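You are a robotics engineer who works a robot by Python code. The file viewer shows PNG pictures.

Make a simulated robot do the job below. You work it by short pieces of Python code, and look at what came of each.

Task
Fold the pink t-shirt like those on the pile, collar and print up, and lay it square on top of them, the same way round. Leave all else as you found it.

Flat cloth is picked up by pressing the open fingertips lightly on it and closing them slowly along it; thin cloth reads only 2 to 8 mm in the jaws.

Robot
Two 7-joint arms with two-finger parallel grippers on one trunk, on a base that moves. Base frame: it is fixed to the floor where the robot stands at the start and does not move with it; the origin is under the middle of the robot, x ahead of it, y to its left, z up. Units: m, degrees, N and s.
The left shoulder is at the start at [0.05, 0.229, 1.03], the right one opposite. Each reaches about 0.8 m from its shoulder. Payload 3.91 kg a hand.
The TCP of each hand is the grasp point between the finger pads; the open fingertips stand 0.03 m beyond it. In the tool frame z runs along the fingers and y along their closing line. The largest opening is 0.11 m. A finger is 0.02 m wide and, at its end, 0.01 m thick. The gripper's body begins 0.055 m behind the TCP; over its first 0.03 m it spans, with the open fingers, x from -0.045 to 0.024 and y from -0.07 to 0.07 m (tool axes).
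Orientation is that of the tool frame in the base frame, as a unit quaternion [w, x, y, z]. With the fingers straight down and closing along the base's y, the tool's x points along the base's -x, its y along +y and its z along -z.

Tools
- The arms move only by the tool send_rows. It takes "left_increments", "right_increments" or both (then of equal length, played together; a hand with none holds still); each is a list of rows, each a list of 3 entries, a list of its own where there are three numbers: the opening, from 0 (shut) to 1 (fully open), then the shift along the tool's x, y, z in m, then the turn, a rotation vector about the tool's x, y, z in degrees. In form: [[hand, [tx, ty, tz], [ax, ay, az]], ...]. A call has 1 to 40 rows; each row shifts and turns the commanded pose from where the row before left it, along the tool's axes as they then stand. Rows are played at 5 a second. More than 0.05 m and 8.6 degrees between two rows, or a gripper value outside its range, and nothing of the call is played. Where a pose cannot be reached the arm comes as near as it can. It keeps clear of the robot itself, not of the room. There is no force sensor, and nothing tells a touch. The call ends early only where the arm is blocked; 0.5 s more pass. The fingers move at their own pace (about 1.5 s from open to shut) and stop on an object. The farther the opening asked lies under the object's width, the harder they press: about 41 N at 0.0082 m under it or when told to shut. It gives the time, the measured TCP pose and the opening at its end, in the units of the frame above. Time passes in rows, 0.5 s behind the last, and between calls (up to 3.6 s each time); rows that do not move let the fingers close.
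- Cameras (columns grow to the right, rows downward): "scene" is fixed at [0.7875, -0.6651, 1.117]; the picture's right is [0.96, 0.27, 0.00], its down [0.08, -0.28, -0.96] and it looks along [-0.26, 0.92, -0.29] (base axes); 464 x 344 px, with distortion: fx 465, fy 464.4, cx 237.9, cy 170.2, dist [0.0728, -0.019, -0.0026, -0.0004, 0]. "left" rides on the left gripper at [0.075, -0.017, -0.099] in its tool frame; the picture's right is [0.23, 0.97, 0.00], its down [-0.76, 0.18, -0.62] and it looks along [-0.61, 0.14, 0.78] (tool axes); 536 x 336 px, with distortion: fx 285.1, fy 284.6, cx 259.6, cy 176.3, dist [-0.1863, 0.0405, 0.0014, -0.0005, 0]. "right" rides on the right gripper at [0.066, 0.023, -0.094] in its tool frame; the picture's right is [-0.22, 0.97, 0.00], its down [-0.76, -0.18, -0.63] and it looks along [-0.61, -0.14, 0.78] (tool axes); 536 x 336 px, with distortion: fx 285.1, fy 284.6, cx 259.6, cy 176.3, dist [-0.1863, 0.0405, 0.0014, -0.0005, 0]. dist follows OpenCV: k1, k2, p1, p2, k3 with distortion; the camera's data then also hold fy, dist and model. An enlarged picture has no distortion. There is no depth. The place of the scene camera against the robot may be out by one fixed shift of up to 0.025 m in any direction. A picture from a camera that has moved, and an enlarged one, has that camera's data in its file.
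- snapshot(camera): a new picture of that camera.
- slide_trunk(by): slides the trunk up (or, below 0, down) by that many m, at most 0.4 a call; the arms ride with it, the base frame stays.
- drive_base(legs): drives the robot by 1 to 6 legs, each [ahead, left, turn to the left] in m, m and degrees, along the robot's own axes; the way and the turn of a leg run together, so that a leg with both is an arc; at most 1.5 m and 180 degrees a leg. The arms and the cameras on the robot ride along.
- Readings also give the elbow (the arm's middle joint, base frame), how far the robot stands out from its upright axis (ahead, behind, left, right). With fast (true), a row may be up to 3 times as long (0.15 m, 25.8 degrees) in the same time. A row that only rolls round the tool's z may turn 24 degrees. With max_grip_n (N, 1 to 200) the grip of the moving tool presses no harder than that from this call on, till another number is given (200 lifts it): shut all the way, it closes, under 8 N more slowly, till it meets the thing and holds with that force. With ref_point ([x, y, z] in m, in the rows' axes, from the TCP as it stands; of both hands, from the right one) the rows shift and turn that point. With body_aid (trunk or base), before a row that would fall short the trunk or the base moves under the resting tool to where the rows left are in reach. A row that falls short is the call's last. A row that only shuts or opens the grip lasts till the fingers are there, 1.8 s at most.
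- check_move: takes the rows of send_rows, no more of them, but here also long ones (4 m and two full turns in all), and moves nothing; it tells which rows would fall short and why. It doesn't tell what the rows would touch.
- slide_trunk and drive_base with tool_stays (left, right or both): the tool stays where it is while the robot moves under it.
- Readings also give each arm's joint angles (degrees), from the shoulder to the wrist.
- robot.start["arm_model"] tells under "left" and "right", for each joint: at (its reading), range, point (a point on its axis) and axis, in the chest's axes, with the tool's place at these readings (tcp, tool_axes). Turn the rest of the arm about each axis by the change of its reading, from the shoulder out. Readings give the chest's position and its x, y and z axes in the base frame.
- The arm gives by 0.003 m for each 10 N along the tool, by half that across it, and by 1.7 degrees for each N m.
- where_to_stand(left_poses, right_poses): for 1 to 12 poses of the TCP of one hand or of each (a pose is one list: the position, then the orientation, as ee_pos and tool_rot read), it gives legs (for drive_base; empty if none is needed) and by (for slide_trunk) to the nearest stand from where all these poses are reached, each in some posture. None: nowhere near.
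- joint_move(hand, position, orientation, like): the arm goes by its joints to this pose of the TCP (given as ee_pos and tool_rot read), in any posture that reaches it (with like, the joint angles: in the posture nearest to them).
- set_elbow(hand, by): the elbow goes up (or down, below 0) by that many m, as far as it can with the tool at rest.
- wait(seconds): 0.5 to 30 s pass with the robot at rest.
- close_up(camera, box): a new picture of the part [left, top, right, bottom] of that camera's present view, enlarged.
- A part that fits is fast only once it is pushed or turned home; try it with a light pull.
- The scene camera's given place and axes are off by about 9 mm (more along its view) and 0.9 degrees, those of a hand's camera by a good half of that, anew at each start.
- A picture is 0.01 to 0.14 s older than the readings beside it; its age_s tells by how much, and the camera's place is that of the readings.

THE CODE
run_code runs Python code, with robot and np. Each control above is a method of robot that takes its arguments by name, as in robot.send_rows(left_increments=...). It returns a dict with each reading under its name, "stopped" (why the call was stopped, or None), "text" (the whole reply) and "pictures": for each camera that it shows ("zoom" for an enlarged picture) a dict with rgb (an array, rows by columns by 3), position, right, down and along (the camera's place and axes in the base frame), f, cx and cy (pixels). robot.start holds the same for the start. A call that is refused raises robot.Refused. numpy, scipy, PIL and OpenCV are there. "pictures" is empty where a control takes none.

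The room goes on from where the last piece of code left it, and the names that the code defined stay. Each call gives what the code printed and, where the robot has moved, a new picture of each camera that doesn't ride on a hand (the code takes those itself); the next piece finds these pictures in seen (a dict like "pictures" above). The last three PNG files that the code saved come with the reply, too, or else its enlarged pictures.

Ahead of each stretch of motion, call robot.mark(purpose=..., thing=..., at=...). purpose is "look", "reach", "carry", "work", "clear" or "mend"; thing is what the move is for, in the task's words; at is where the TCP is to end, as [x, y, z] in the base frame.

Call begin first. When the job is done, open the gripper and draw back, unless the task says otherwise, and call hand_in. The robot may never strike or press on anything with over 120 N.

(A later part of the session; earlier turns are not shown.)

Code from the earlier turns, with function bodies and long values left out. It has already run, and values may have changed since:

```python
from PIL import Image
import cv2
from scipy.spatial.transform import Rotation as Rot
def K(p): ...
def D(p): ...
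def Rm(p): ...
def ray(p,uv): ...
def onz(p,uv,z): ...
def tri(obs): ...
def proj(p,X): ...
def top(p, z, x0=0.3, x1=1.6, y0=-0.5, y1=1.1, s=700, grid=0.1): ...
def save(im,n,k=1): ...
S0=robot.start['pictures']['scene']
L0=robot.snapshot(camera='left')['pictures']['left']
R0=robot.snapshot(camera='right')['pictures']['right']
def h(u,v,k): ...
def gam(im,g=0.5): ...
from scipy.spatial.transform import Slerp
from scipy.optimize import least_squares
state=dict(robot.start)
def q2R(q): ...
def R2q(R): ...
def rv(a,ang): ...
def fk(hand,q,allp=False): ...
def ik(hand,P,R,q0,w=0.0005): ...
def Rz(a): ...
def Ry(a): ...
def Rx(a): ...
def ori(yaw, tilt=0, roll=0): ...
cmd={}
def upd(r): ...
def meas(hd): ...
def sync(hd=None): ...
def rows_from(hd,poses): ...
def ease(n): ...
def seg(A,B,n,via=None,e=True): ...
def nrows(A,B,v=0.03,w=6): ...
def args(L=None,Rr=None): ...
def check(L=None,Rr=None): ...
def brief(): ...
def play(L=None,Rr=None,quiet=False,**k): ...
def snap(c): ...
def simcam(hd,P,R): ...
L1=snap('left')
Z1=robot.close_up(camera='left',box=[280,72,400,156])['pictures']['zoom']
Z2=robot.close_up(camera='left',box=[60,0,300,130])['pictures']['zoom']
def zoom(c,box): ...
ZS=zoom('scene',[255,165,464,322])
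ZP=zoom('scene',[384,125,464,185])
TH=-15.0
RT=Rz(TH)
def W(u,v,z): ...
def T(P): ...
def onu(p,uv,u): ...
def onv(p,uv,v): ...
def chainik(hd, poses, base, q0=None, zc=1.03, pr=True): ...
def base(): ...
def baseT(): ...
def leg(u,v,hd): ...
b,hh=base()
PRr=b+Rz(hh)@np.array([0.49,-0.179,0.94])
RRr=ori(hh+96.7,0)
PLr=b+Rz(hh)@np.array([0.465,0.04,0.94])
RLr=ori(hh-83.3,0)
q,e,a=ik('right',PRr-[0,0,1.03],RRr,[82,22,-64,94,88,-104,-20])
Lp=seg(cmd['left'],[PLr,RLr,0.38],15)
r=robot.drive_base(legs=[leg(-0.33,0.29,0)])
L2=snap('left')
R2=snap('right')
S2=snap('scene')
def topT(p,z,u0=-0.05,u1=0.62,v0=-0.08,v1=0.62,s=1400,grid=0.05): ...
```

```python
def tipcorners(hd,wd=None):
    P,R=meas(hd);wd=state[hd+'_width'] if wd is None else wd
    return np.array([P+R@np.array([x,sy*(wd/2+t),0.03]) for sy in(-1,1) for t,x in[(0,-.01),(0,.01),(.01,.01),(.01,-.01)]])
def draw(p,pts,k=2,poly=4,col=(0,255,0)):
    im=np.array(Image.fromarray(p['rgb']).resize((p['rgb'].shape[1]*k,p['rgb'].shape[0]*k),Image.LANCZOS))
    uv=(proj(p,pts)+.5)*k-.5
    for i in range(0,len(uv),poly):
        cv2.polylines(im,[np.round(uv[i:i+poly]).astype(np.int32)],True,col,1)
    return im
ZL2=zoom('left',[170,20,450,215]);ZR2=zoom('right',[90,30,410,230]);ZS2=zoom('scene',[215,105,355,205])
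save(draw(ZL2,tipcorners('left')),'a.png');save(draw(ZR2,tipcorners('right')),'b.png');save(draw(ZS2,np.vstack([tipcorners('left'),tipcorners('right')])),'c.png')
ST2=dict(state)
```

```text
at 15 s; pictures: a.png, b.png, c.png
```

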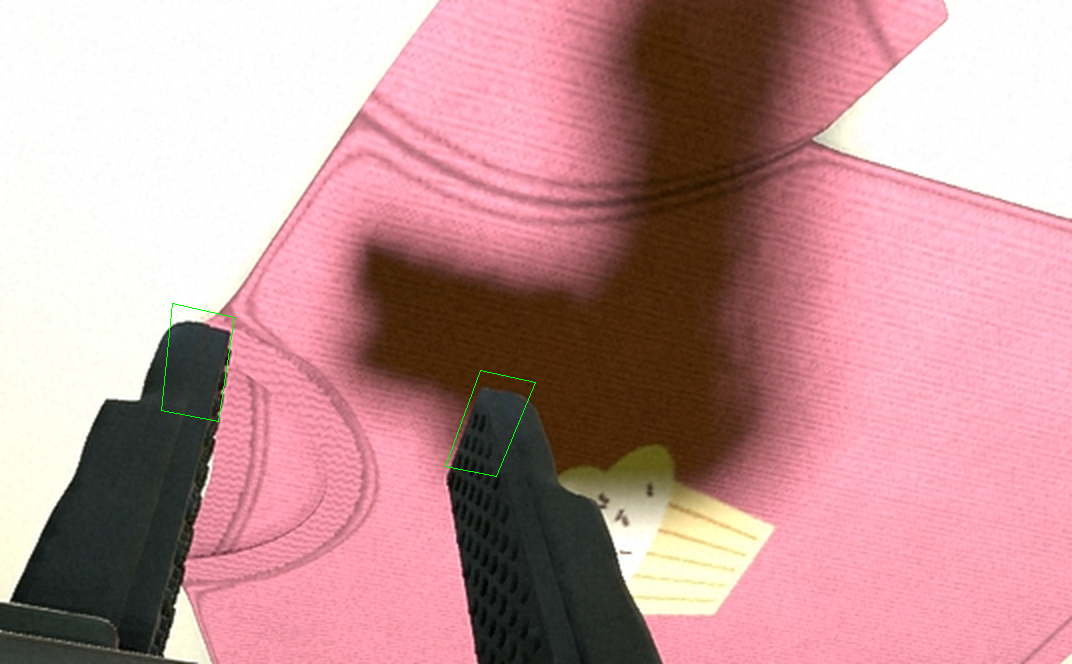

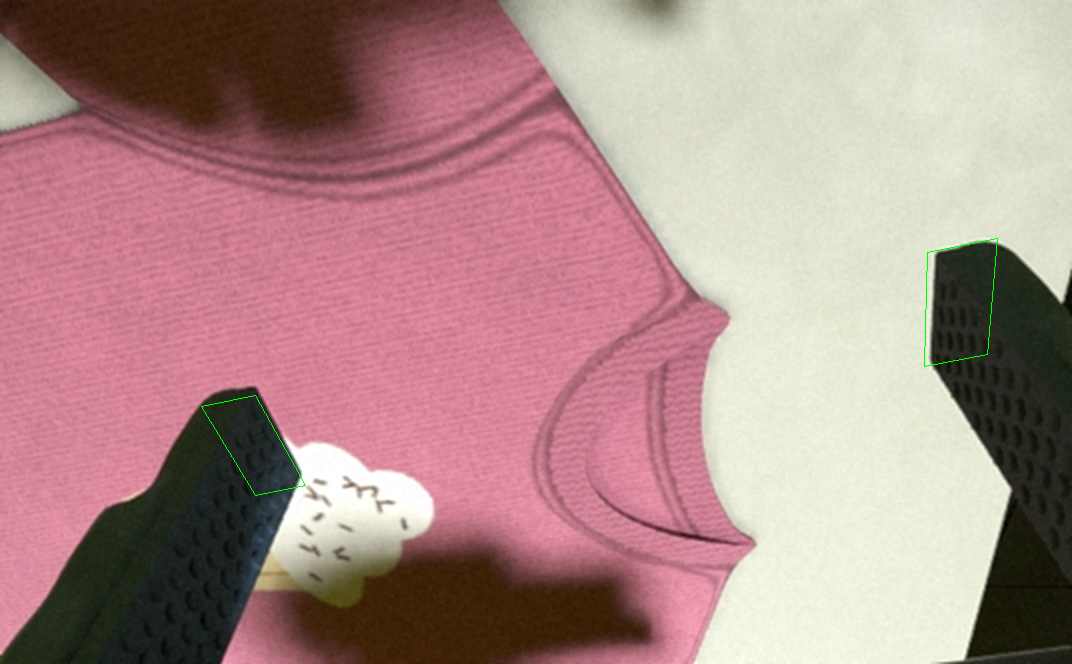

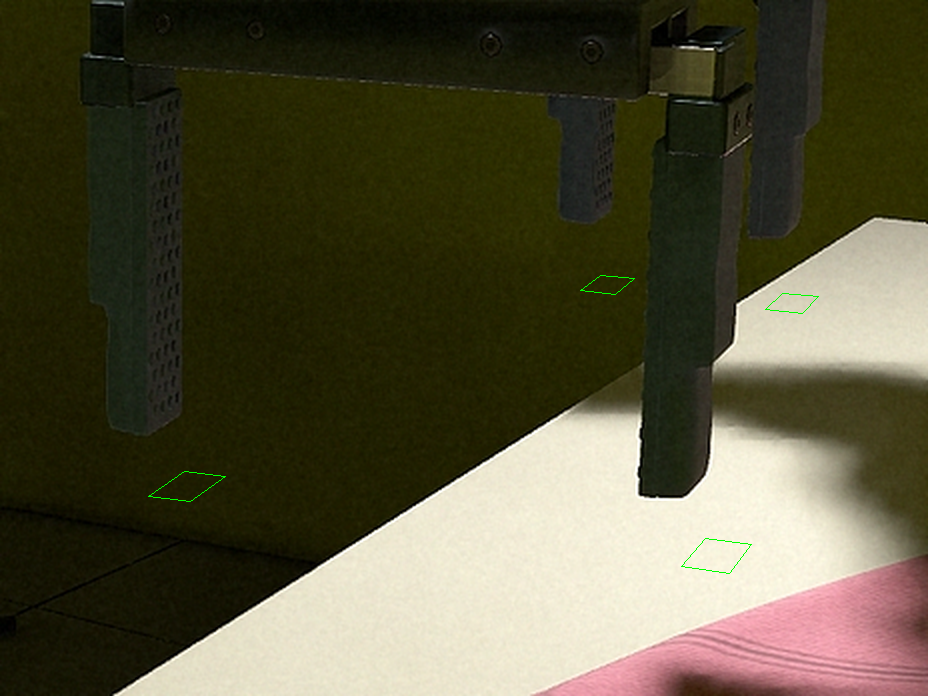

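```python
def adj(p,cam,x,Rt=None):
    # x: 6 numbers (shift, rotvec) in the camera's own axes
    q=dict(p);M=Rm(p);q['position']=np.array(p['position'])+M.T@x[:3]
    M2=Rot.from_rotvec(x[3:]).as_matrix().T@M;q['right'],q['down'],q['along']=M2;return q
views=dict(S0=(S0,'scene',3,'S'),ZS=(ZS,'scene',3,'S'),ZP=(ZP,'scene',2,'S'),ZS2=(ZS2,'scene',2,'S'),L0=(L0,'left',2,'l0'),L1=(L1,'left',2,'l1'),Z1=(Z1,'left',2,'l1'),Z2=(Z2,'left',2,'l1'),L2=(L2,'left',2,'l2'),ZL2=(ZL2,'left',2,'l2'),R0=(R0,'right',2,'r0'),R2=(R2,'right',2,'r2'),ZR2=(ZR2,'right',2,'r2'))
F=dict(cR=[('ZR2',731,318),('ZS',86,433)],cL=[('ZR2',757,545),('ZS',210,297),('L0',341,325)],
cupL=[('ZL2',775,526),('ZS',1098,465),('Z2',559,219)],cupR=[('ZL2',716,613),('ZS',1085,546),('Z2',461,189)],
pitL=[('ZL2',812,139),('Z2',824,183),('ZS',888,259)],slL=[('ZL2',948,16),('Z2',889,237),('ZS',957,217)],pitR=[('ZR2',80,106),('ZS',703,765)],slR=[('R2',152,50),('ZS',752,856)],
seamL=[('ZL2',362,110),('ZS',432,220)],seamR=[('ZR2',553,82),('ZS',126,590)],spr=[('ZL2',650,490),('Z2',565,118),('ZS',862,420),('ZR2',315,577)],
tNR=[('S0',467,768),('R0',608,238)],tNL=[('ZS2',875,217),('L0',1029,510),('L1',1071,97)],
yel=[('ZP',637,300),('Z1',533,205)],whi=[('ZP',610,492),('Z1',552,107)])
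edge=[('L2',243,2),('L2',216,398),('R2',868,2),('R2',833,228),('R2',779,455),('R0',1070,272),('L0',2,20),('ZS2',115,693)]
tl=tipcorners('left');tr=tipcorners('right')
own=[('ZL2',tl[1],230,331),('ZL2',tl[5],482,390),('ZL2',tl[4],447,478),('ZR2',tr[1],254,387),('ZR2',tr[0],303,480),('ZR2',tr[5],936,254),('ZR2',tr[4],931,362)]
print(T(tr),T(tl))
sc=[('r2',tr[5],147,435),('r2',tr[4],182,416),('r2',tr[1],639,495),('l2',tl[0],592,222),('l2',tl[1],612,210),('l2',tl[4],748,236)]
names=list(F);poses=['l0','l1','l2','r0','r2']
def unpack(x):
    c=dict(scene=x[:6],left=x[6:12],right=x[12:18]);pe={k:x[18+6*i:24+6*i] for i,k in enumerate(poses)}
    X={n:x[48+3*i:51+3*i] for i,n in enumerate(names)};return c,pe,X
def vw(n,c,pe,arm=True):
    p,cam,k,ps=views[n];q=adj(p,cam,c[cam])
    if arm and ps in pe:
        q['position']=q['position']+pe[ps][:3];Rr=Rot.from_rotvec(pe[ps][3:]).as_matrix()
        for kk in('right','down','along'): q[kk]=Rr@q[kk]
    return q,k
def res(x):
    c,pe,X=unpack(x);r=[]
    V={n:vw(n,c,pe) for n in views}
    for n in names:
        for v,a,b in F[n]:
            q,k=V[v];r+=list((proj(q,X[n])[0]-h(a,b,k))/q['f']/0.002)
    for v,P,a,b in own:
        q,k=vw(v,c,pe,False);r+=list((proj(q,P)[0]-h(a,b,k))/q['f']/0.004)
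    for ps,P,a,b in sc:
        q,k=V['ZS2'];r+=list((proj(q,P+pe[ps][:3])[0]-h(a,b,k))/q['f']/0.0015)
    zt=(X['tNR'][2]+X['tNL'][2])/2;d=X['tNL']-X['tNR'];d/=np.linalg.norm(d)
    r.append((X['tNR'][2]-X['tNL'][2])/0.001)
    for v,a,b in edge:
        q,k=V[v];r.append(np.cross(onz(q,h(a,b,k),zt)-X['tNR'],d)[2]/0.002)
    for n in['cupL','cupR','spr','seamL','seamR']: r.append((X[n][2]-zt-0.004)/0.002)
    r+=list(c['scene']/([0.015]*3+[0.012]*3))
    for k in['left','right']: r+=list(c[k]/([0.003]*3+[0.007]*3))
    for k in poses: r+=list(pe[k]/([0.002]*3+[0.004]*3))
    return np.array(r)
x0=np.zeros(48+3*len(names))
for i,n in enumerate(names): x0[48+3*i:51+3*i]=tri([(views[v][0],h(a,b,views[v][2])) for v,a,b in F[n]])[0]
s=least_squares(res,x0,loss='soft_l1',x_scale=0.01);c,pe,X=unpack(s.x)
print(c);print(pe);print(np.round(res(s.x),1))
for n in names: print(n,T(X[n]))
```

```text
[[0.2082 0.1235 0.9095]
 [0.2106 0.1037 0.9095]
 [0.2206 0.1049 0.9095]
 [0.2182 0.1247 0.9095]
 [0.0991 0.1104 0.9095]
 [0.1015 0.0905 0.9095]
 [0.0916 0.0893 0.9095]
 [0.0892 0.1092 0.9095]] [[0.11   0.3132 0.9098]
 [0.1076 0.333  0.9098]
 [0.0977 0.3318 0.9098]
 [0.1001 0.312  0.9099]
 [0.1517 0.3182 0.9098]
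 [0.1493 0.3381 0.9098]
 [0.1593 0.3393 0.9097]
 [0.1617 0.3194 0.9098]]
{'scene': array([ 0.0075,  0.0159, -0.0014, -0.0016, -0.0015,  0.0098]), 'left': array([-0.0006, -0.0018, -0.0004,  0.0042,  0.0039, -0.0025]), 'right': array([-0.0009,  0.0005,  0.0015, -0.0009,  0.0039, -0.0065])}
{'l0': array([ 0.001 , -0.    ,  0.0009,  0.0006, -0.0017,  0.0017]), 'l1': array([-0.0011, -0.0008, -0.0004, -0.0029,  0.0028,  0.0004]), 'l2': array([ 0.0014, -0.0008,  0.0015, -0.0006, -0.004 , -0.0013]), 'r0': array([ 0.0003,  0.0023,  0.0002,  0.0041, -0.0008, -0.0007]), 'r2': array([-0.0024,  0.0001, -0.003 ,  0.0004, -0.0017,  0.0022])}
[ 0.1 -0.   0.2 -0.   0.  -0.1  0.4 -0.4  0.  -0.1  0.1 -0.1  0.  -0.2
 -0.2 -0.1 -0.5  0.   0.3 -0.1  0.2  0.4  0.3  0.3  0.7 -0.5 -0.5  0.1
 -0.  -0.2 -0.7  0.1 -0.1  0.1 -0.1  0.1 -0.2  0.1 -0.2  0.3 -1.   0.5
  0.2  0.  -1.  -0.2  0.1 -0.   0.5  0.3  0.1  0.1 -0.2 -0.1  0.2  0.2
  0.2  0.2 -0.7  0.4  0.3 -0.2 -0.4 -0.   0.1  0.1  0.  -0.1 -0.1  0.1
 -0.   0.1  0.1 -0.1  0.  -0.1  1.6  0.2 -0.7 -1.5 -0.8  0.4 -0.   0.2
  0.2  0.  -0.2 -1.7 -0.3  0.5  0.6  0.3  0.7 -0.7 -0.6 -0.6  0.6  0.3
  0.5 -0.3 -0.7 -0.1  0.2  0.   0.1  0.6 -0.1 -0.9 -0.7 -0.9 -0.4 -0.2
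 -0.2 -0.3 -0.2  0.4  0.5  1.1 -0.1 -0.1 -0.1  0.8 -0.2 -0.6 -0.1  0.6
  0.6 -0.4 -0.3  0.2  0.5 -0.1  0.6 -0.9  0.5 -0.   0.5  0.2 -0.4  0.4
 -0.5 -0.4 -0.2 -0.7  0.7  0.1  0.7 -0.4  0.8 -0.1 -1.  -0.3  0.2  1.2
  0.1  1.  -0.2 -0.2 -1.2  0.  -1.5  0.1 -0.4  0.6]
cR [0.1104 0.1635 0.7819]
cL [0.0986 0.2628 0.7821]
cupL [0.3321 0.2654 0.7824]
cupR [0.3382 0.2179 0.7825]
pitL [0.2532 0.3845 0.7803]
slL [0.2647 0.4215 0.7833]
pitR [0.2896 0.0822 0.7807]
slR [0.3077 0.0486 0.7831]
seamL [0.1285 0.3473 0.7825]
seamR [0.159  0.0884 0.7837]
spr [0.2767 0.2633 0.7823]
tNR [0.0053 0.004  0.779 ]
tNL [-0.0016  0.9331  0.7788]
yel [0.2994 0.6521 0.8286]
whi [0.2981 0.6588 0.7875]
at 15 s; pictures: none, as the robot has not moved
```

```python
CAL=c;ZT=0.779
def snap(cn): return adj(robot.snapshot(camera=cn)['pictures'][cn],cn,CAL[cn])
def zoom(cn,box): return adj(robot.close_up(camera=cn,box=[int(b) for b in box])['pictures']['zoom'],cn,CAL[cn])
def PO(u,v,z,yaw,tilt=0,g=1.0,fwd=0,side=0):
    # (u,v,z) is the middle of the fingertips in the table frame
    R=RT@Rx(side)@Ry(-fwd)@ori(yaw,tilt);return [W(u,v,z)-R[:,2]*0.03,R,g]
def tip(hd):
    P,R=meas(hd);return T(P+R[:,2]*0.03)
def tips(): print('tips',tip('left'),state['left_width'],tip('right'),state['right_width'])
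def zoomat(cn,Pts,m=25):
    p=snap(cn);uv=proj(p,np.array(Pts));a=uv.min(0)-m;b=uv.max(0)+m
    H,Wd=p['rgb'].shape[:2];return zoom(cn,[max(0,a[0]),max(0,a[1]),min(Wd,b[0]),min(H,b[1])])
g4=0.042/0.11
A=PO(0.146,0.331,0.786,-83.3,0,g4);B=PO(0.173,0.108,0.789,96.7,0,g4)
robot.mark(purpose='reach',thing='the shoulders of the pink t-shirt',at=list(B[0]))
play(seg(cmd['left'],A,8),seg(cmd['right'],B,8));tips()
z=zoomat('scene',[A[0],B[0],A[0]-[0,0,.04],B[0]-[0,0,.04]],30);save(z['rgb'],'a.png',2.5)
save(snap('left')['rgb'],'b.png',2);save(snap('right')['rgb'],'c.png',2)
```

```text
left [0.727  0.1817 0.8157] err [-0.0007 -0.0002 -0.0003] ang 0.2 w 0.042 [85.5, 20.3, -88.1, 87.7, 85.8, -90.0, -15.9] elbow [0.6669, 0.4768, 1.0069]
right [ 0.6953 -0.0406  0.8185] err [-0.0008 -0.0001 -0.0005] ang 0.2 w 0.0416 [79.8, 36.3, -79.0, 89.4, 81.6, -94.9, -44.9] elbow [0.444, -0.2041, 0.9871]
t 17.0 base [0.2469, 0.2586, -14.8] chest [0.2497, 0.259, 1.0294]
tips [0.1454 0.3305 0.7857] 0.042 [0.1723 0.1076 0.7885] 0.0416
at 17 s; pictures: scene, a.png, b.png, c.png
```

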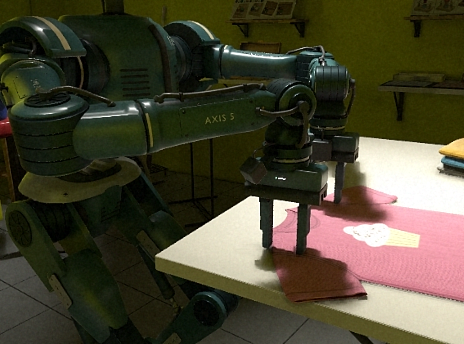

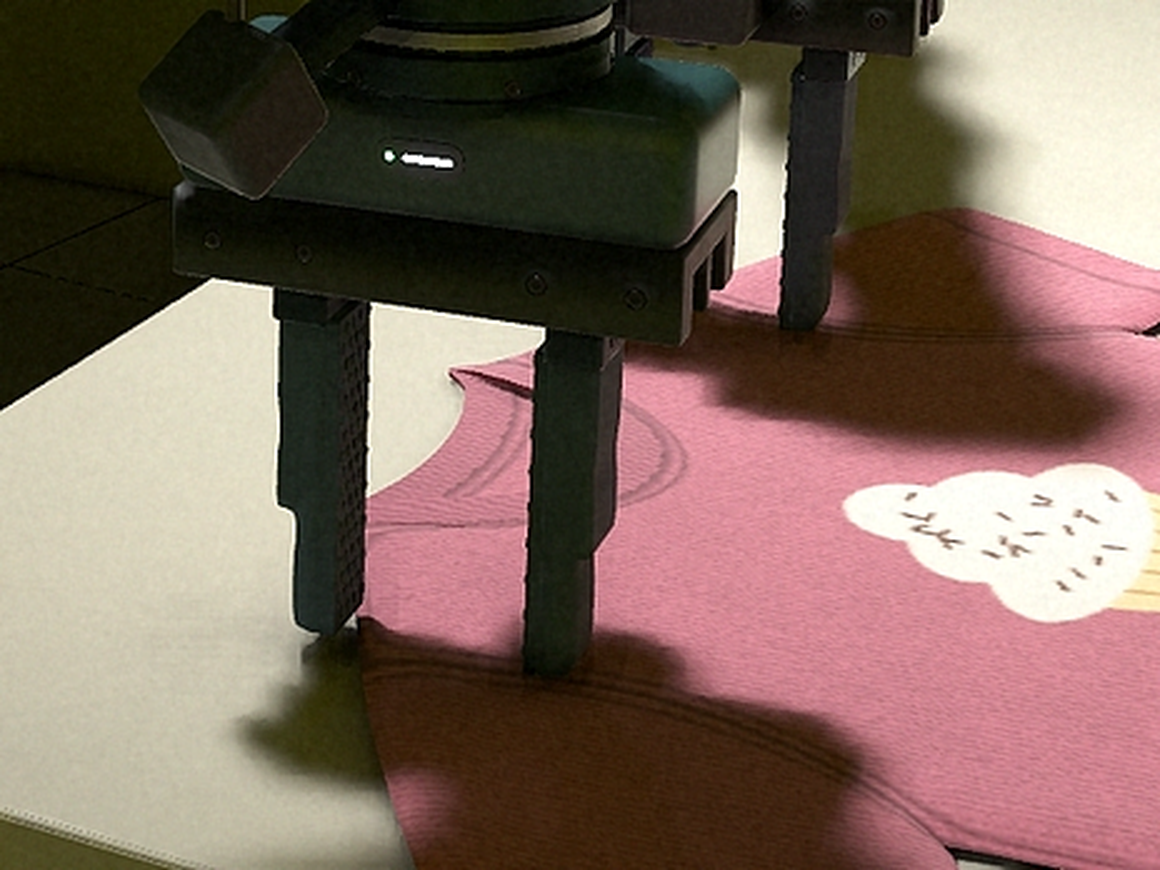

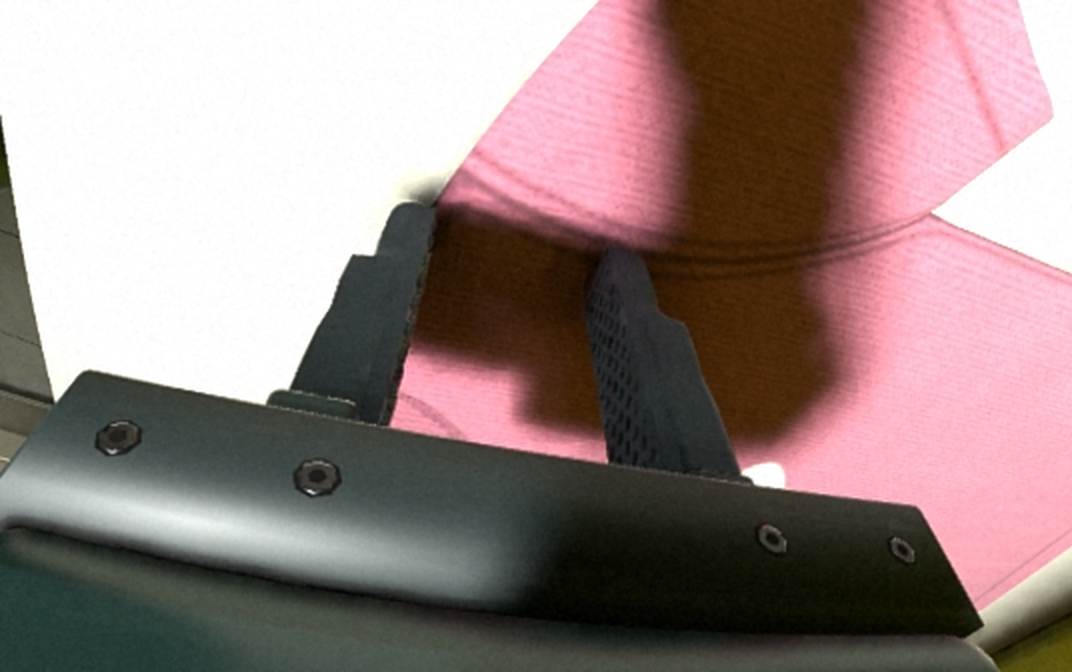

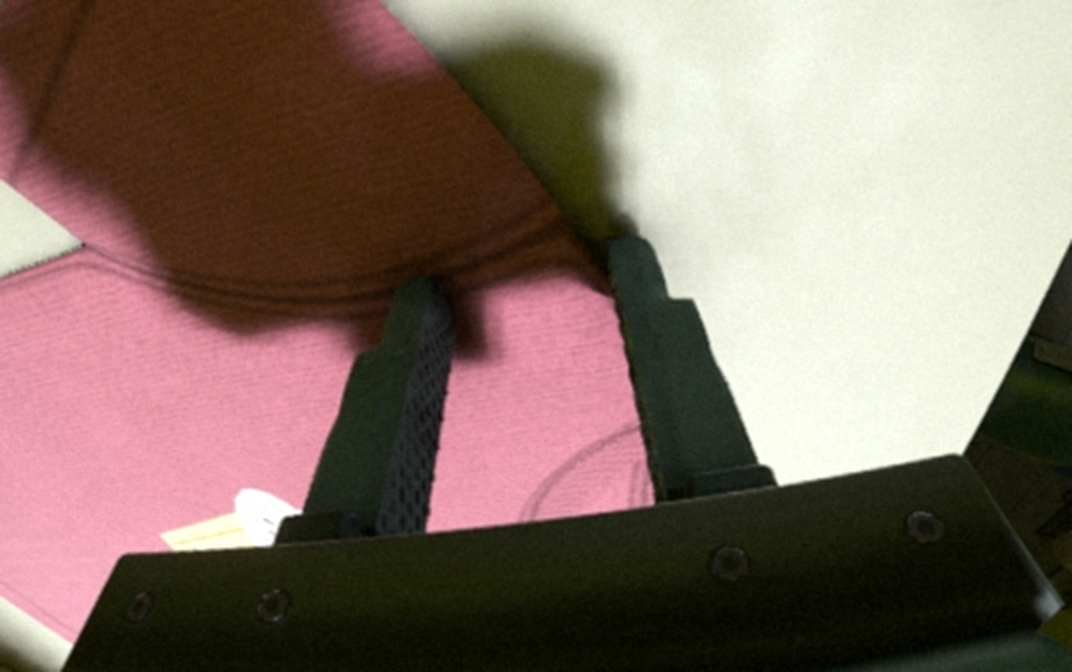

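```python
A=PO(0.148,0.331,0.778,-83.3,0,g4);B=PO(0.178,0.108,0.780,96.7,0,g4)
play(seg(cmd['left'],A,3),seg(cmd['right'],B,3));tips()
z=zoomat('scene',[A[0],B[0],A[0]-[0,0,.04],B[0]-[0,0,.04]],20);save(gam(z['rgb'],0.7),'a.png',2.5)
```

```text
left [0.7284 0.1814 0.8097] err [-0.0012 -0.      0.0017] ang 0.3 w 0.042 [85.9, 20.2, -89.7, 87.2, 86.1, -88.5, -16.1] elbow [0.667, 0.4761, 1.0069]
right [ 0.6997 -0.0406  0.8147] err [-0.0012  0.0011  0.0047] ang 0.5 w 0.0416 [79.5, 35.8, -79.1, 88.3, 81.0, -94.2, -45.5] elbow [0.446, -0.2018, 0.9839]
t 18.0 base [0.2469, 0.2586, -14.8] chest [0.2491, 0.2597, 1.0287]
tips [0.1469 0.3306 0.7797] 0.042 [0.1768 0.1088 0.7847] 0.0416
at 18 s; pictures: scene, a.png
```

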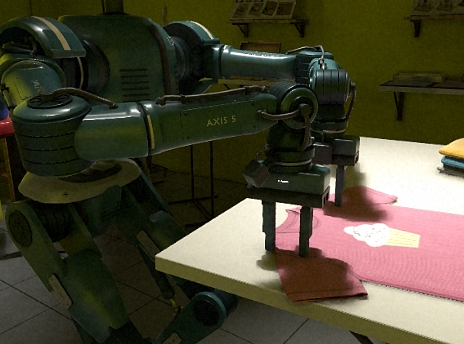

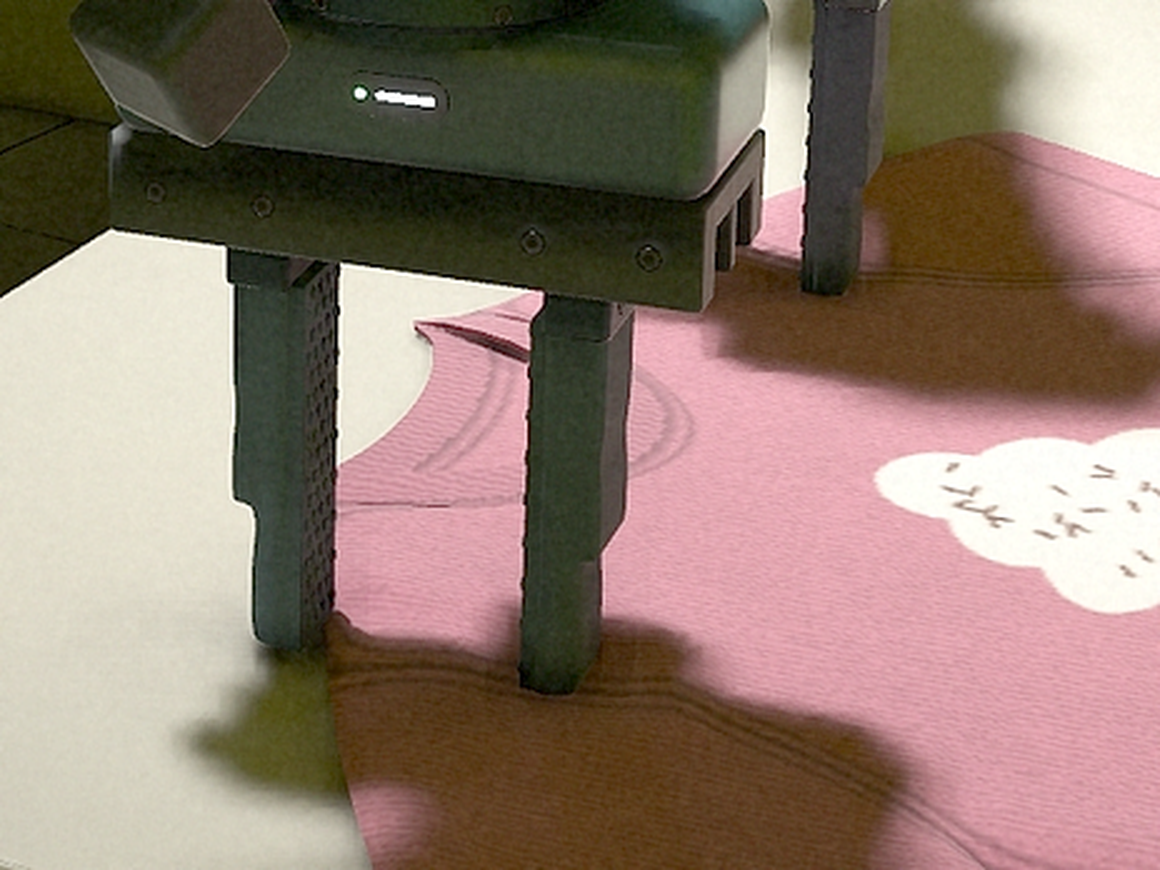

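```python
ZC=dict(left=0.7797,right=0.7847)
def closing(A,n=7,dz=0.0,hold=2):
    out=[]
    for i in range(1,n+1): out.append([A[0]+np.array([0,0,dz*min(1,i/2)]),A[1],A[2]*(1-i/n)])
    return out+[list(out[-1])]*hold
robot.mark(purpose='work',thing='pinch the shoulders of the pink t-shirt',at=list(B[0]))
play(closing(cmd['left'],7,0.0),closing(cmd['right'],7,0.003));tips()
z=zoomat('scene',[A[0],B[0],A[0]-[0,0,.04],B[0]-[0,0,.04]],30);save(gam(z['rgb'],0.7),'a.png',2.5)
save(gam(snap('left')['rgb'],.7),'b.png',2);save(gam(snap('right')['rgb'],.7),'c.png',2)
```

```text
left [0.7286 0.1813 0.81  ] err [-0.001  -0.0001  0.002 ] ang 0.3 w 0.0056 [85.9, 20.2, -89.6, 87.2, 86.1, -88.6, -16.2] elbow [0.667, 0.4761, 1.0069]
right [ 0.7008 -0.0411  0.8152] err [-0.0001  0.0006  0.0022] ang 0.3 w 0.0035 [79.5, 35.7, -79.0, 87.9, 81.1, -94.4, -45.6] elbow [0.4472, -0.2009, 0.984]
t 25.8 base [0.2469, 0.2586, -14.8] chest [0.2494, 0.2596, 1.0285]
tips [0.1471 0.3305 0.78  ] 0.0056 [0.1779 0.1086 0.7852] 0.0035
at 26 s; pictures: scene, a.png, b.png, c.png
```

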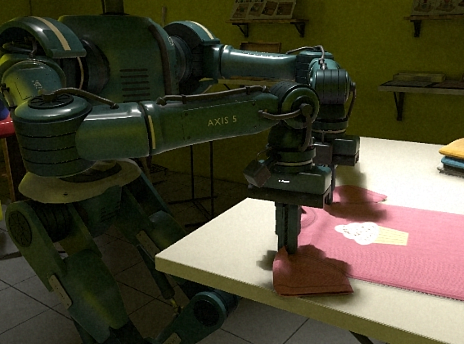

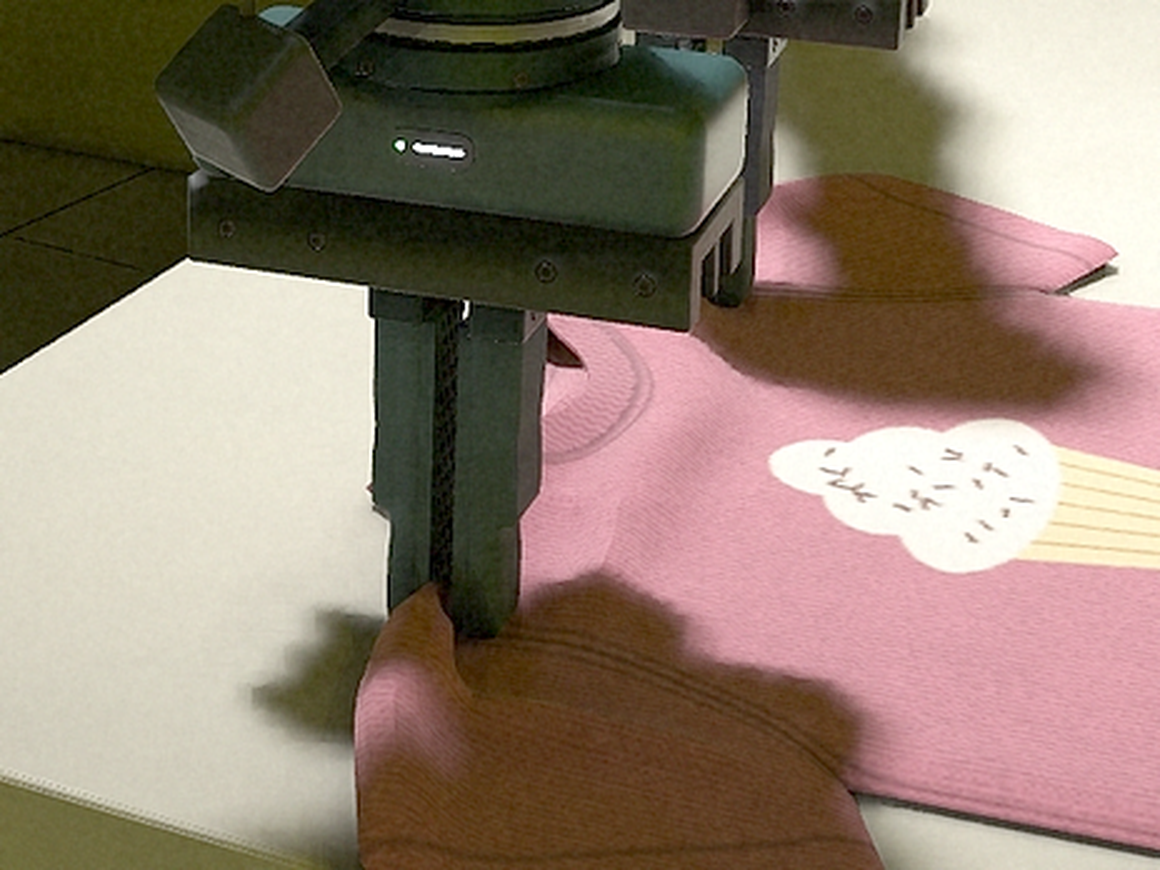

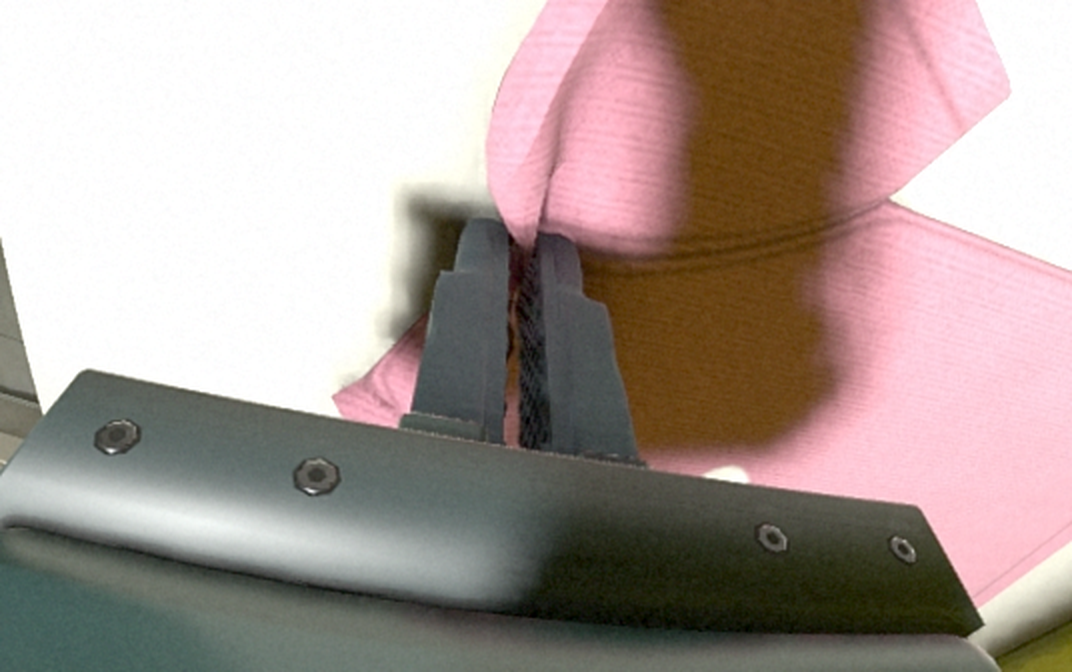

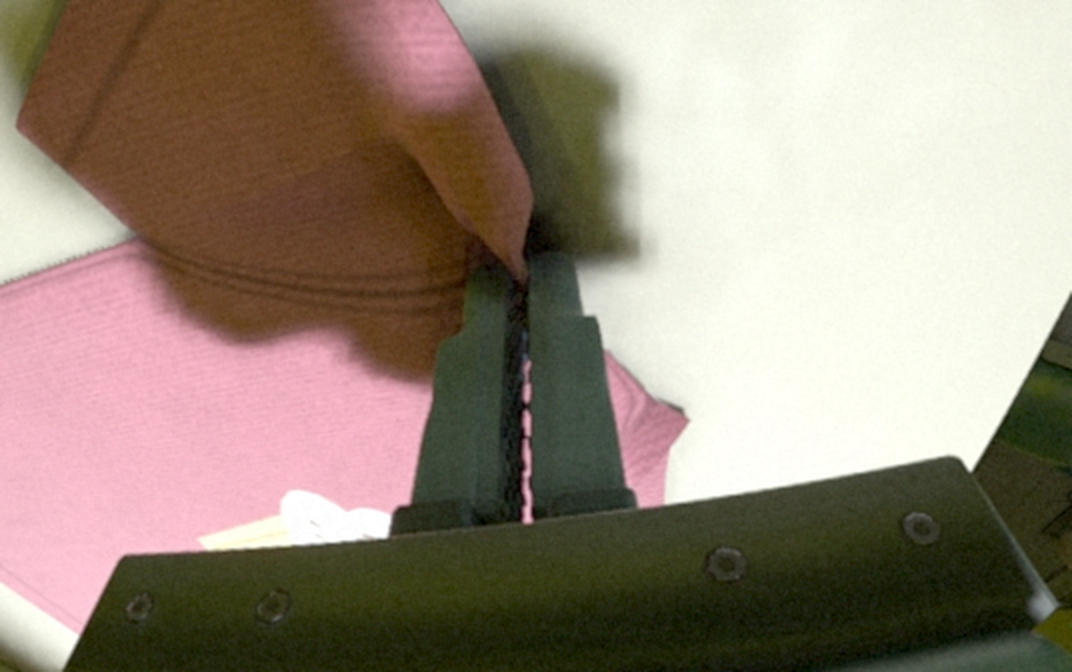

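```python
def spline(keys,n,e=True):
    # keys: list of poses; smooth path through them, n rows
    from scipy.interpolate import PchipInterpolator,CubicSpline
    Pk=np.array([k[0] for k in keys]);d=np.linalg.norm(np.diff(Pk,axis=0),axis=1)
    ang=np.array([Rot.from_matrix(a[1].T@b[1]).magnitude() for a,b in zip(keys,keys[1:])])
    d=np.maximum(d,ang*0.25)+1e-4;t=np.r_[0,np.cumsum(d)]/d.sum()
    return splinet(keys,t,n,e)
def splinet(keys,t,n,e=True):
    from scipy.interpolate import PchipInterpolator
    Pk=np.array([k[0] for k in keys]);f=PchipInterpolator(t,Pk);sl=Slerp(t,Rot.from_matrix([k[1] for k in keys]));g=np.array([k[2] for k in keys])
    s=np.clip(ease(n) if e else np.arange(1,n+1)/n,0,t[-1])
    return [[f(x),sl(x).as_matrix(),float(np.interp(x,t,g))] for x in s]
def pair(u,v,z,yaw,half,tilt=0,fwd=0,g=0,dz=0.004):
    l=np.array([-np.sin(np.radians(yaw)),np.cos(np.radians(yaw))])*half
    return PO(u+l[0],v+l[1],z,yaw-90,tilt,g,fwd),PO(u-l[0],v-l[1],z+dz,yaw+90,tilt,g,fwd)
ks=[pair(0.155,0.225,0.86,6,0.112,0,0),pair(0.11,0.255,1.0,3,0.112,4,10),pair(0.03,0.29,1.15,0,0.112,8,25)]
t=[0,0.22,0.6,1]
Lp=splinet([cmd['left']]+[k[0] for k in ks],t,24);Rp=splinet([cmd['right']]+[k[1] for k in ks],t,24)
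check(Lp,Rp)
```

```text
left_increments 24 max step 0.02183958901185229 2.059780765491531
right_increments 24 max step 0.022281338928434737 2.0340424501096273
every row is in reach
at 26 s; pictures: scene
```

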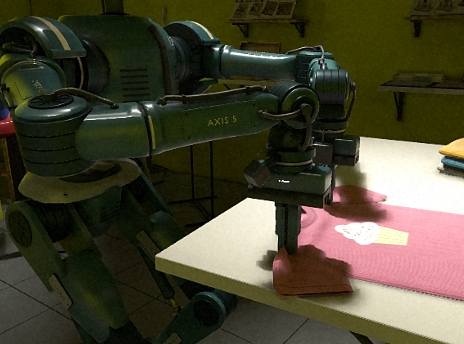

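```python
robot.mark(purpose='work',thing='turn the pink t-shirt face down',at=list(Rp[-1][0]))
play(Lp,Rp);tips()
S=snap('scene');save(gam(S['rgb'],0.6),'a.png',3)
save(gam(snap('left')['rgb'],.7),'b.png',2);save(gam(snap('right')['rgb'],.7),'c.png',2)
```

```text
left [0.6217 0.2877 1.1772] err [-0.0013 -0.0001  0.0003] ang 0.3 w 0.0035 [131.2, 38.9, -72.7, 106.6, 113.6, -104.4, -15.4] elbow [0.584, 0.5929, 1.2009]
right [0.5617 0.063  1.1812] err [-0.0011 -0.0004  0.0003] ang 0.2 w 0.0035 [132.7, 36.5, -74.2, 105.0, 114.2, -103.2, -14.9] elbow [0.3769, -0.187, 1.21]
t 31.1 base [0.2469, 0.2586, -14.8] chest [0.2497, 0.2591, 1.0293]
tips [0.0288 0.4017 1.1502] 0.0035 [0.0289 0.1773 1.1542] 0.0035
at 33 s; pictures: scene, a.png, b.png, c.png
```

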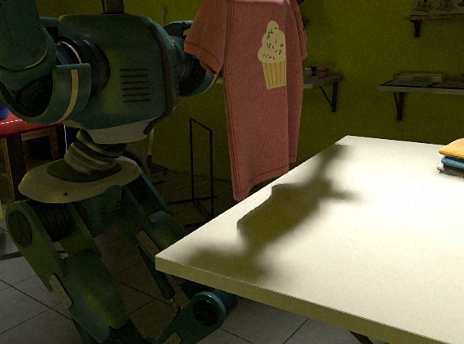

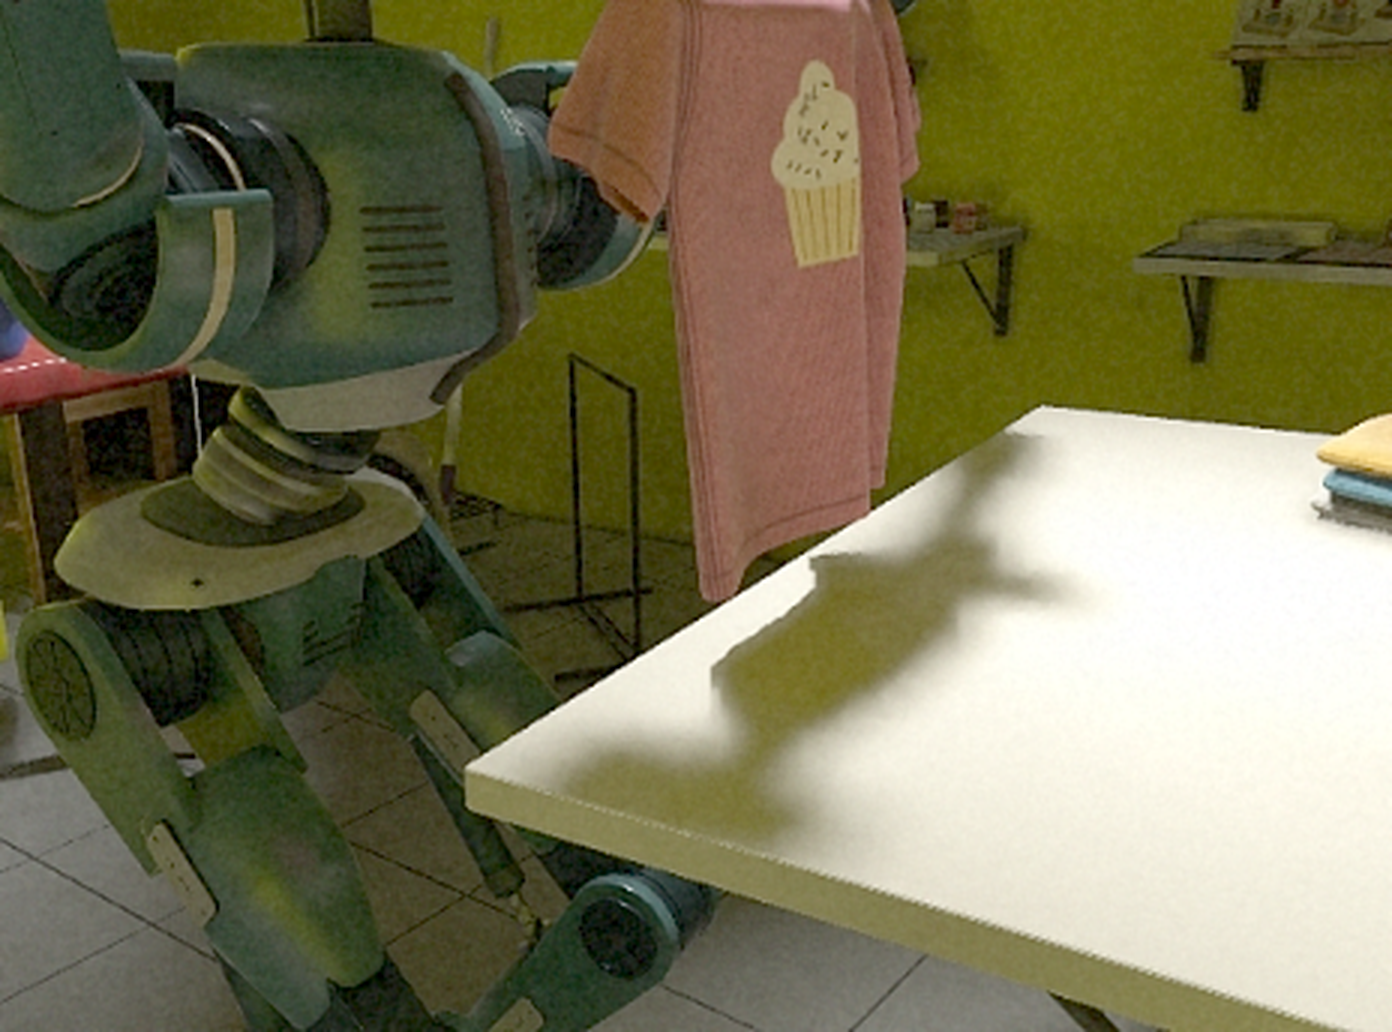

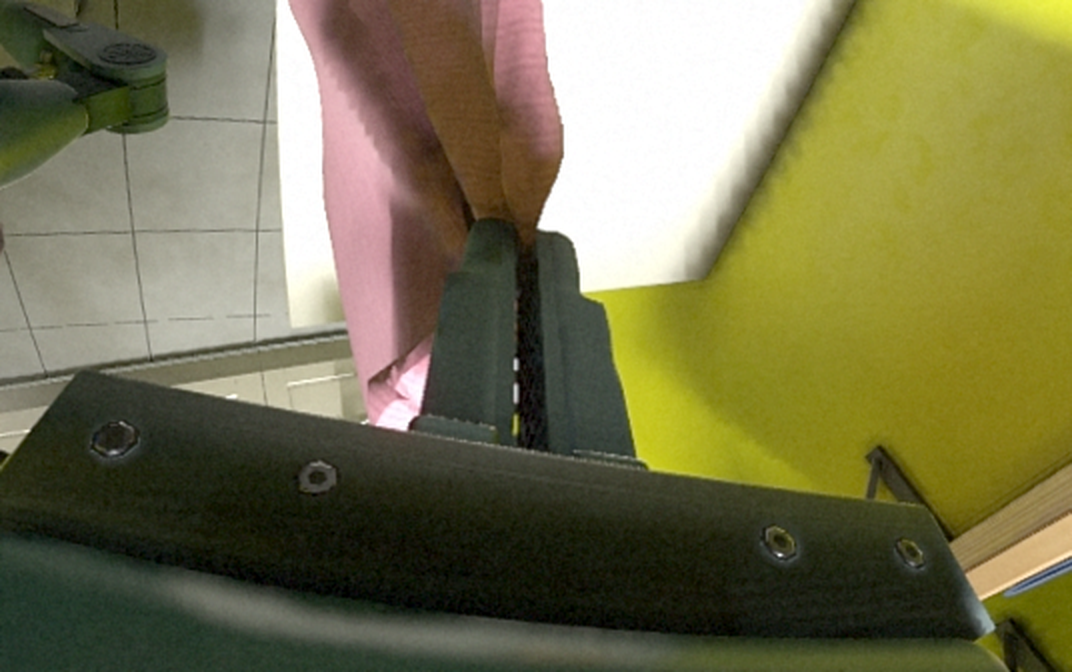

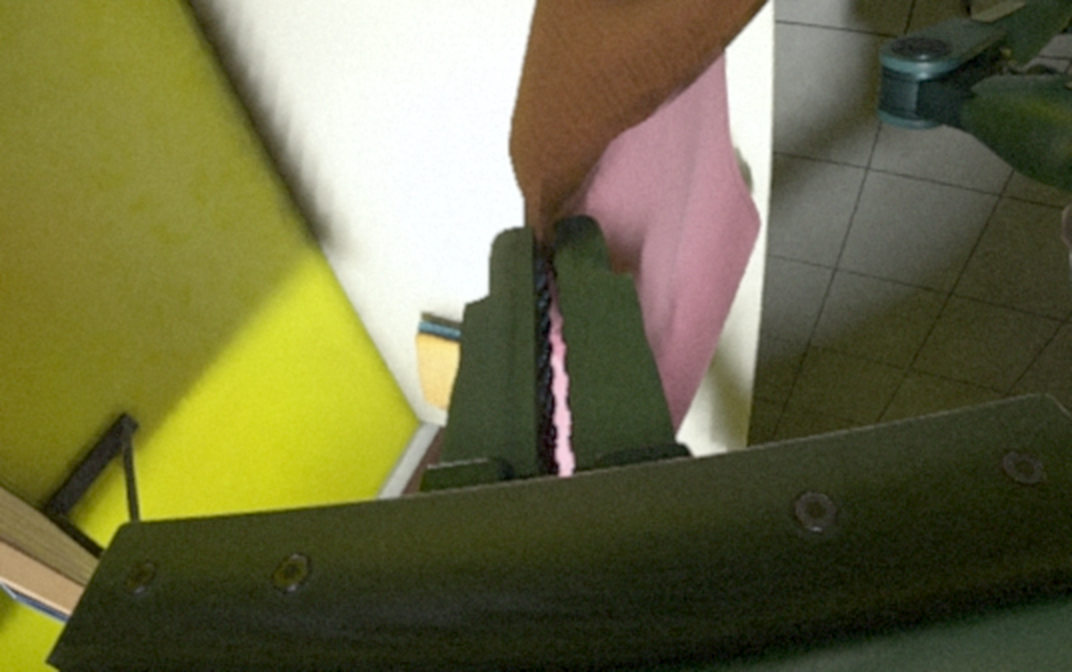

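```python
ks=[pair(0.038,0.29,1.115,0,0.112,8,22),pair(0.09,0.29,1.07,0,0.112,7,17),pair(0.16,0.29,1.0,0,0.112,5,10)]
t=[0,0.2,0.55,1]
Lp=splinet([cmd['left']]+[k[0] for k in ks],t,13);Rp=splinet([cmd['right']]+[k[1] for k in ks],t,13)
robot.mark(purpose='work',thing='lay the pink t-shirt face down',at=list(W(0.39,0.18,0.82)))
play(Lp,Rp);tips()
S=snap('scene');save(gam(S['rgb'],0.6),'a.png',3)
```

```text
left [0.754  0.2503 1.0293] err [-0.0013 -0.0005 -0.0001] ang 0.2 w 0.0035 [111.0, 33.0, -84.9, 91.1, 101.9, -96.4, -30.2] elbow [0.64, 0.549, 1.128]
right [0.6949 0.0295 1.0334] err [-0.001   0.0002 -0.    ] ang 0.3 w 0.0035 [113.1, 30.7, -87.3, 89.8, 103.6, -94.9, -29.6] elbow [0.4481, -0.1769, 1.1388]
t 35.9 base [0.2469, 0.2586, -14.8] chest [0.2496, 0.2591, 1.0295]
tips [0.159  0.4013 0.9999] 0.0035 [0.1591 0.1779 1.004 ] 0.0035
at 36 s; pictures: scene, a.png
```

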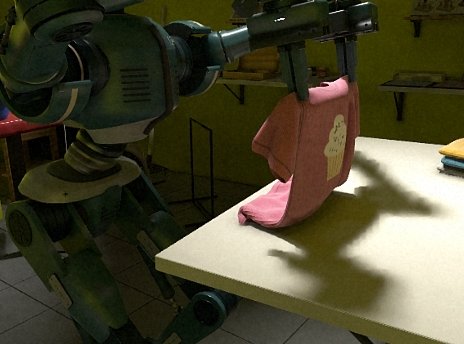

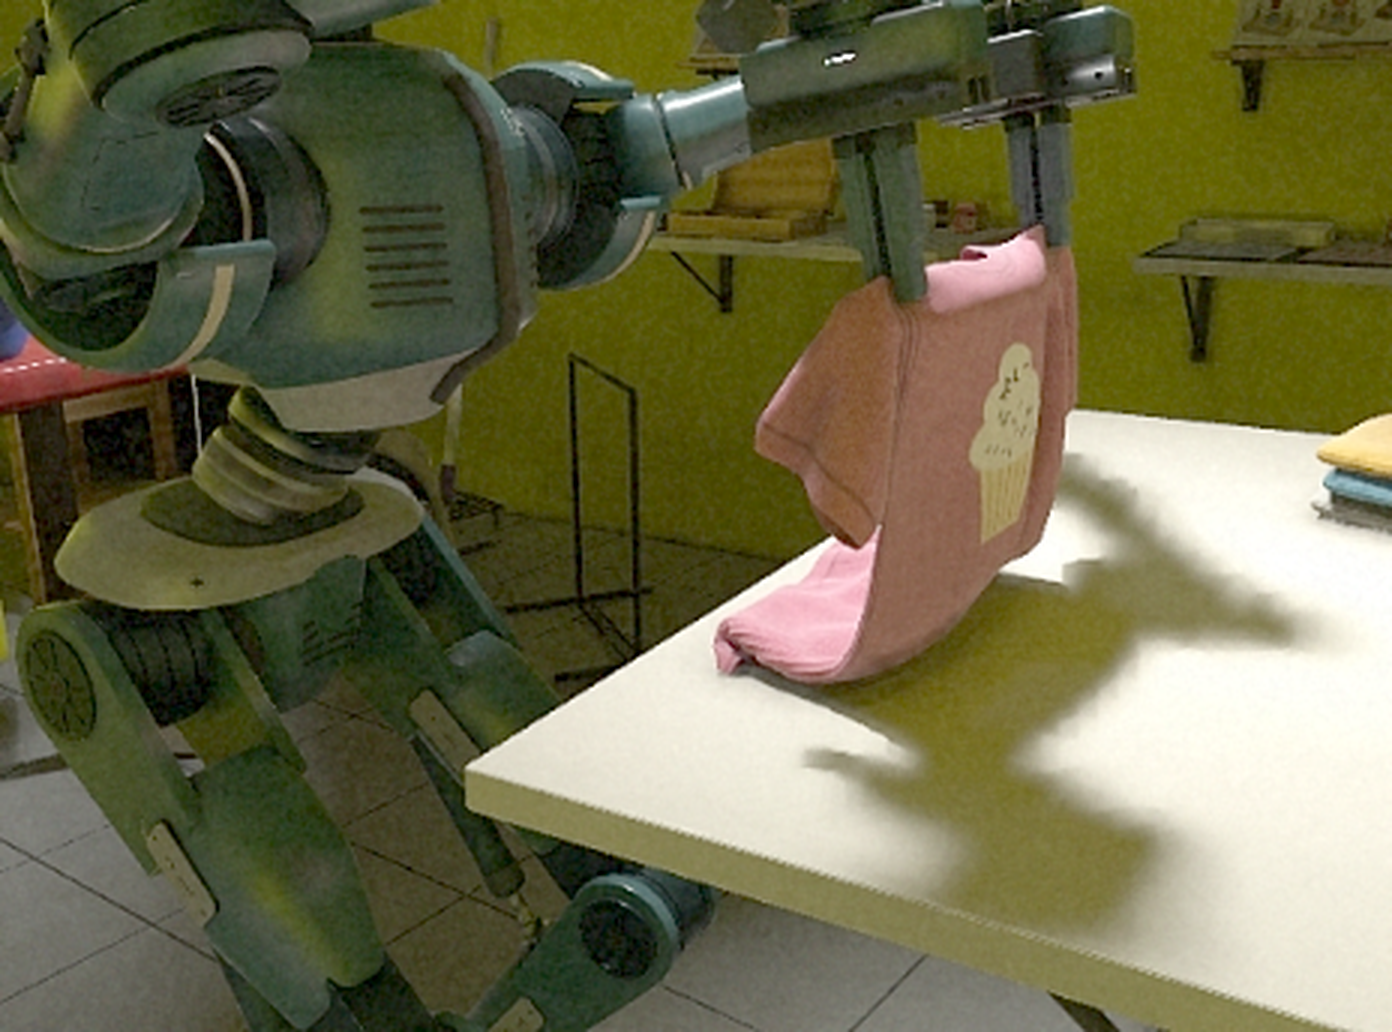

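```python
def drive(u,v,hd,**k):
    b0,h0=base()
    r=robot.drive_base(legs=[leg(u,v,hd)],**k);upd(r)
    if r['stopped']: print('STOPPED',r['stopped'],r['text'])
    sync();brief();print('baseT',np.round(baseT(),3));tips()
drive(-0.205,0.287,0)
S=snap('scene');save(gam(S['rgb'],0.6),'a.png',3)
z=zoom('scene',[225,150,385,270]);save(z['rgb'],'b.png',2.5)
save(snap('left')['rgb'],'c.png',2)
```

```text
left [0.8879 0.2187 1.029 ] err [0. 0. 0.] ang 0.0 w 0.0035 [111.0, 33.1, -84.9, 91.3, 101.9, -96.4, -30.1] elbow [0.7749, 0.518, 1.1281]
right [ 0.8277 -0.0021  1.0331] err [0. 0. 0.] ang 0.0 w 0.0035 [113.1, 30.8, -87.2, 89.8, 103.7, -95.0, -29.6] elbow [0.58, -0.208, 1.139]
t 38.4 base [0.3809, 0.2279, -15.1] chest [0.3839, 0.2294, 1.0296]
baseT [-0.201  0.286 -0.1  ]
tips [0.2966 0.4054 0.9996] 0.0035 [0.2955 0.1817 1.0037] 0.0035
at 41 s; pictures: scene, a.png, b.png, c.png
```

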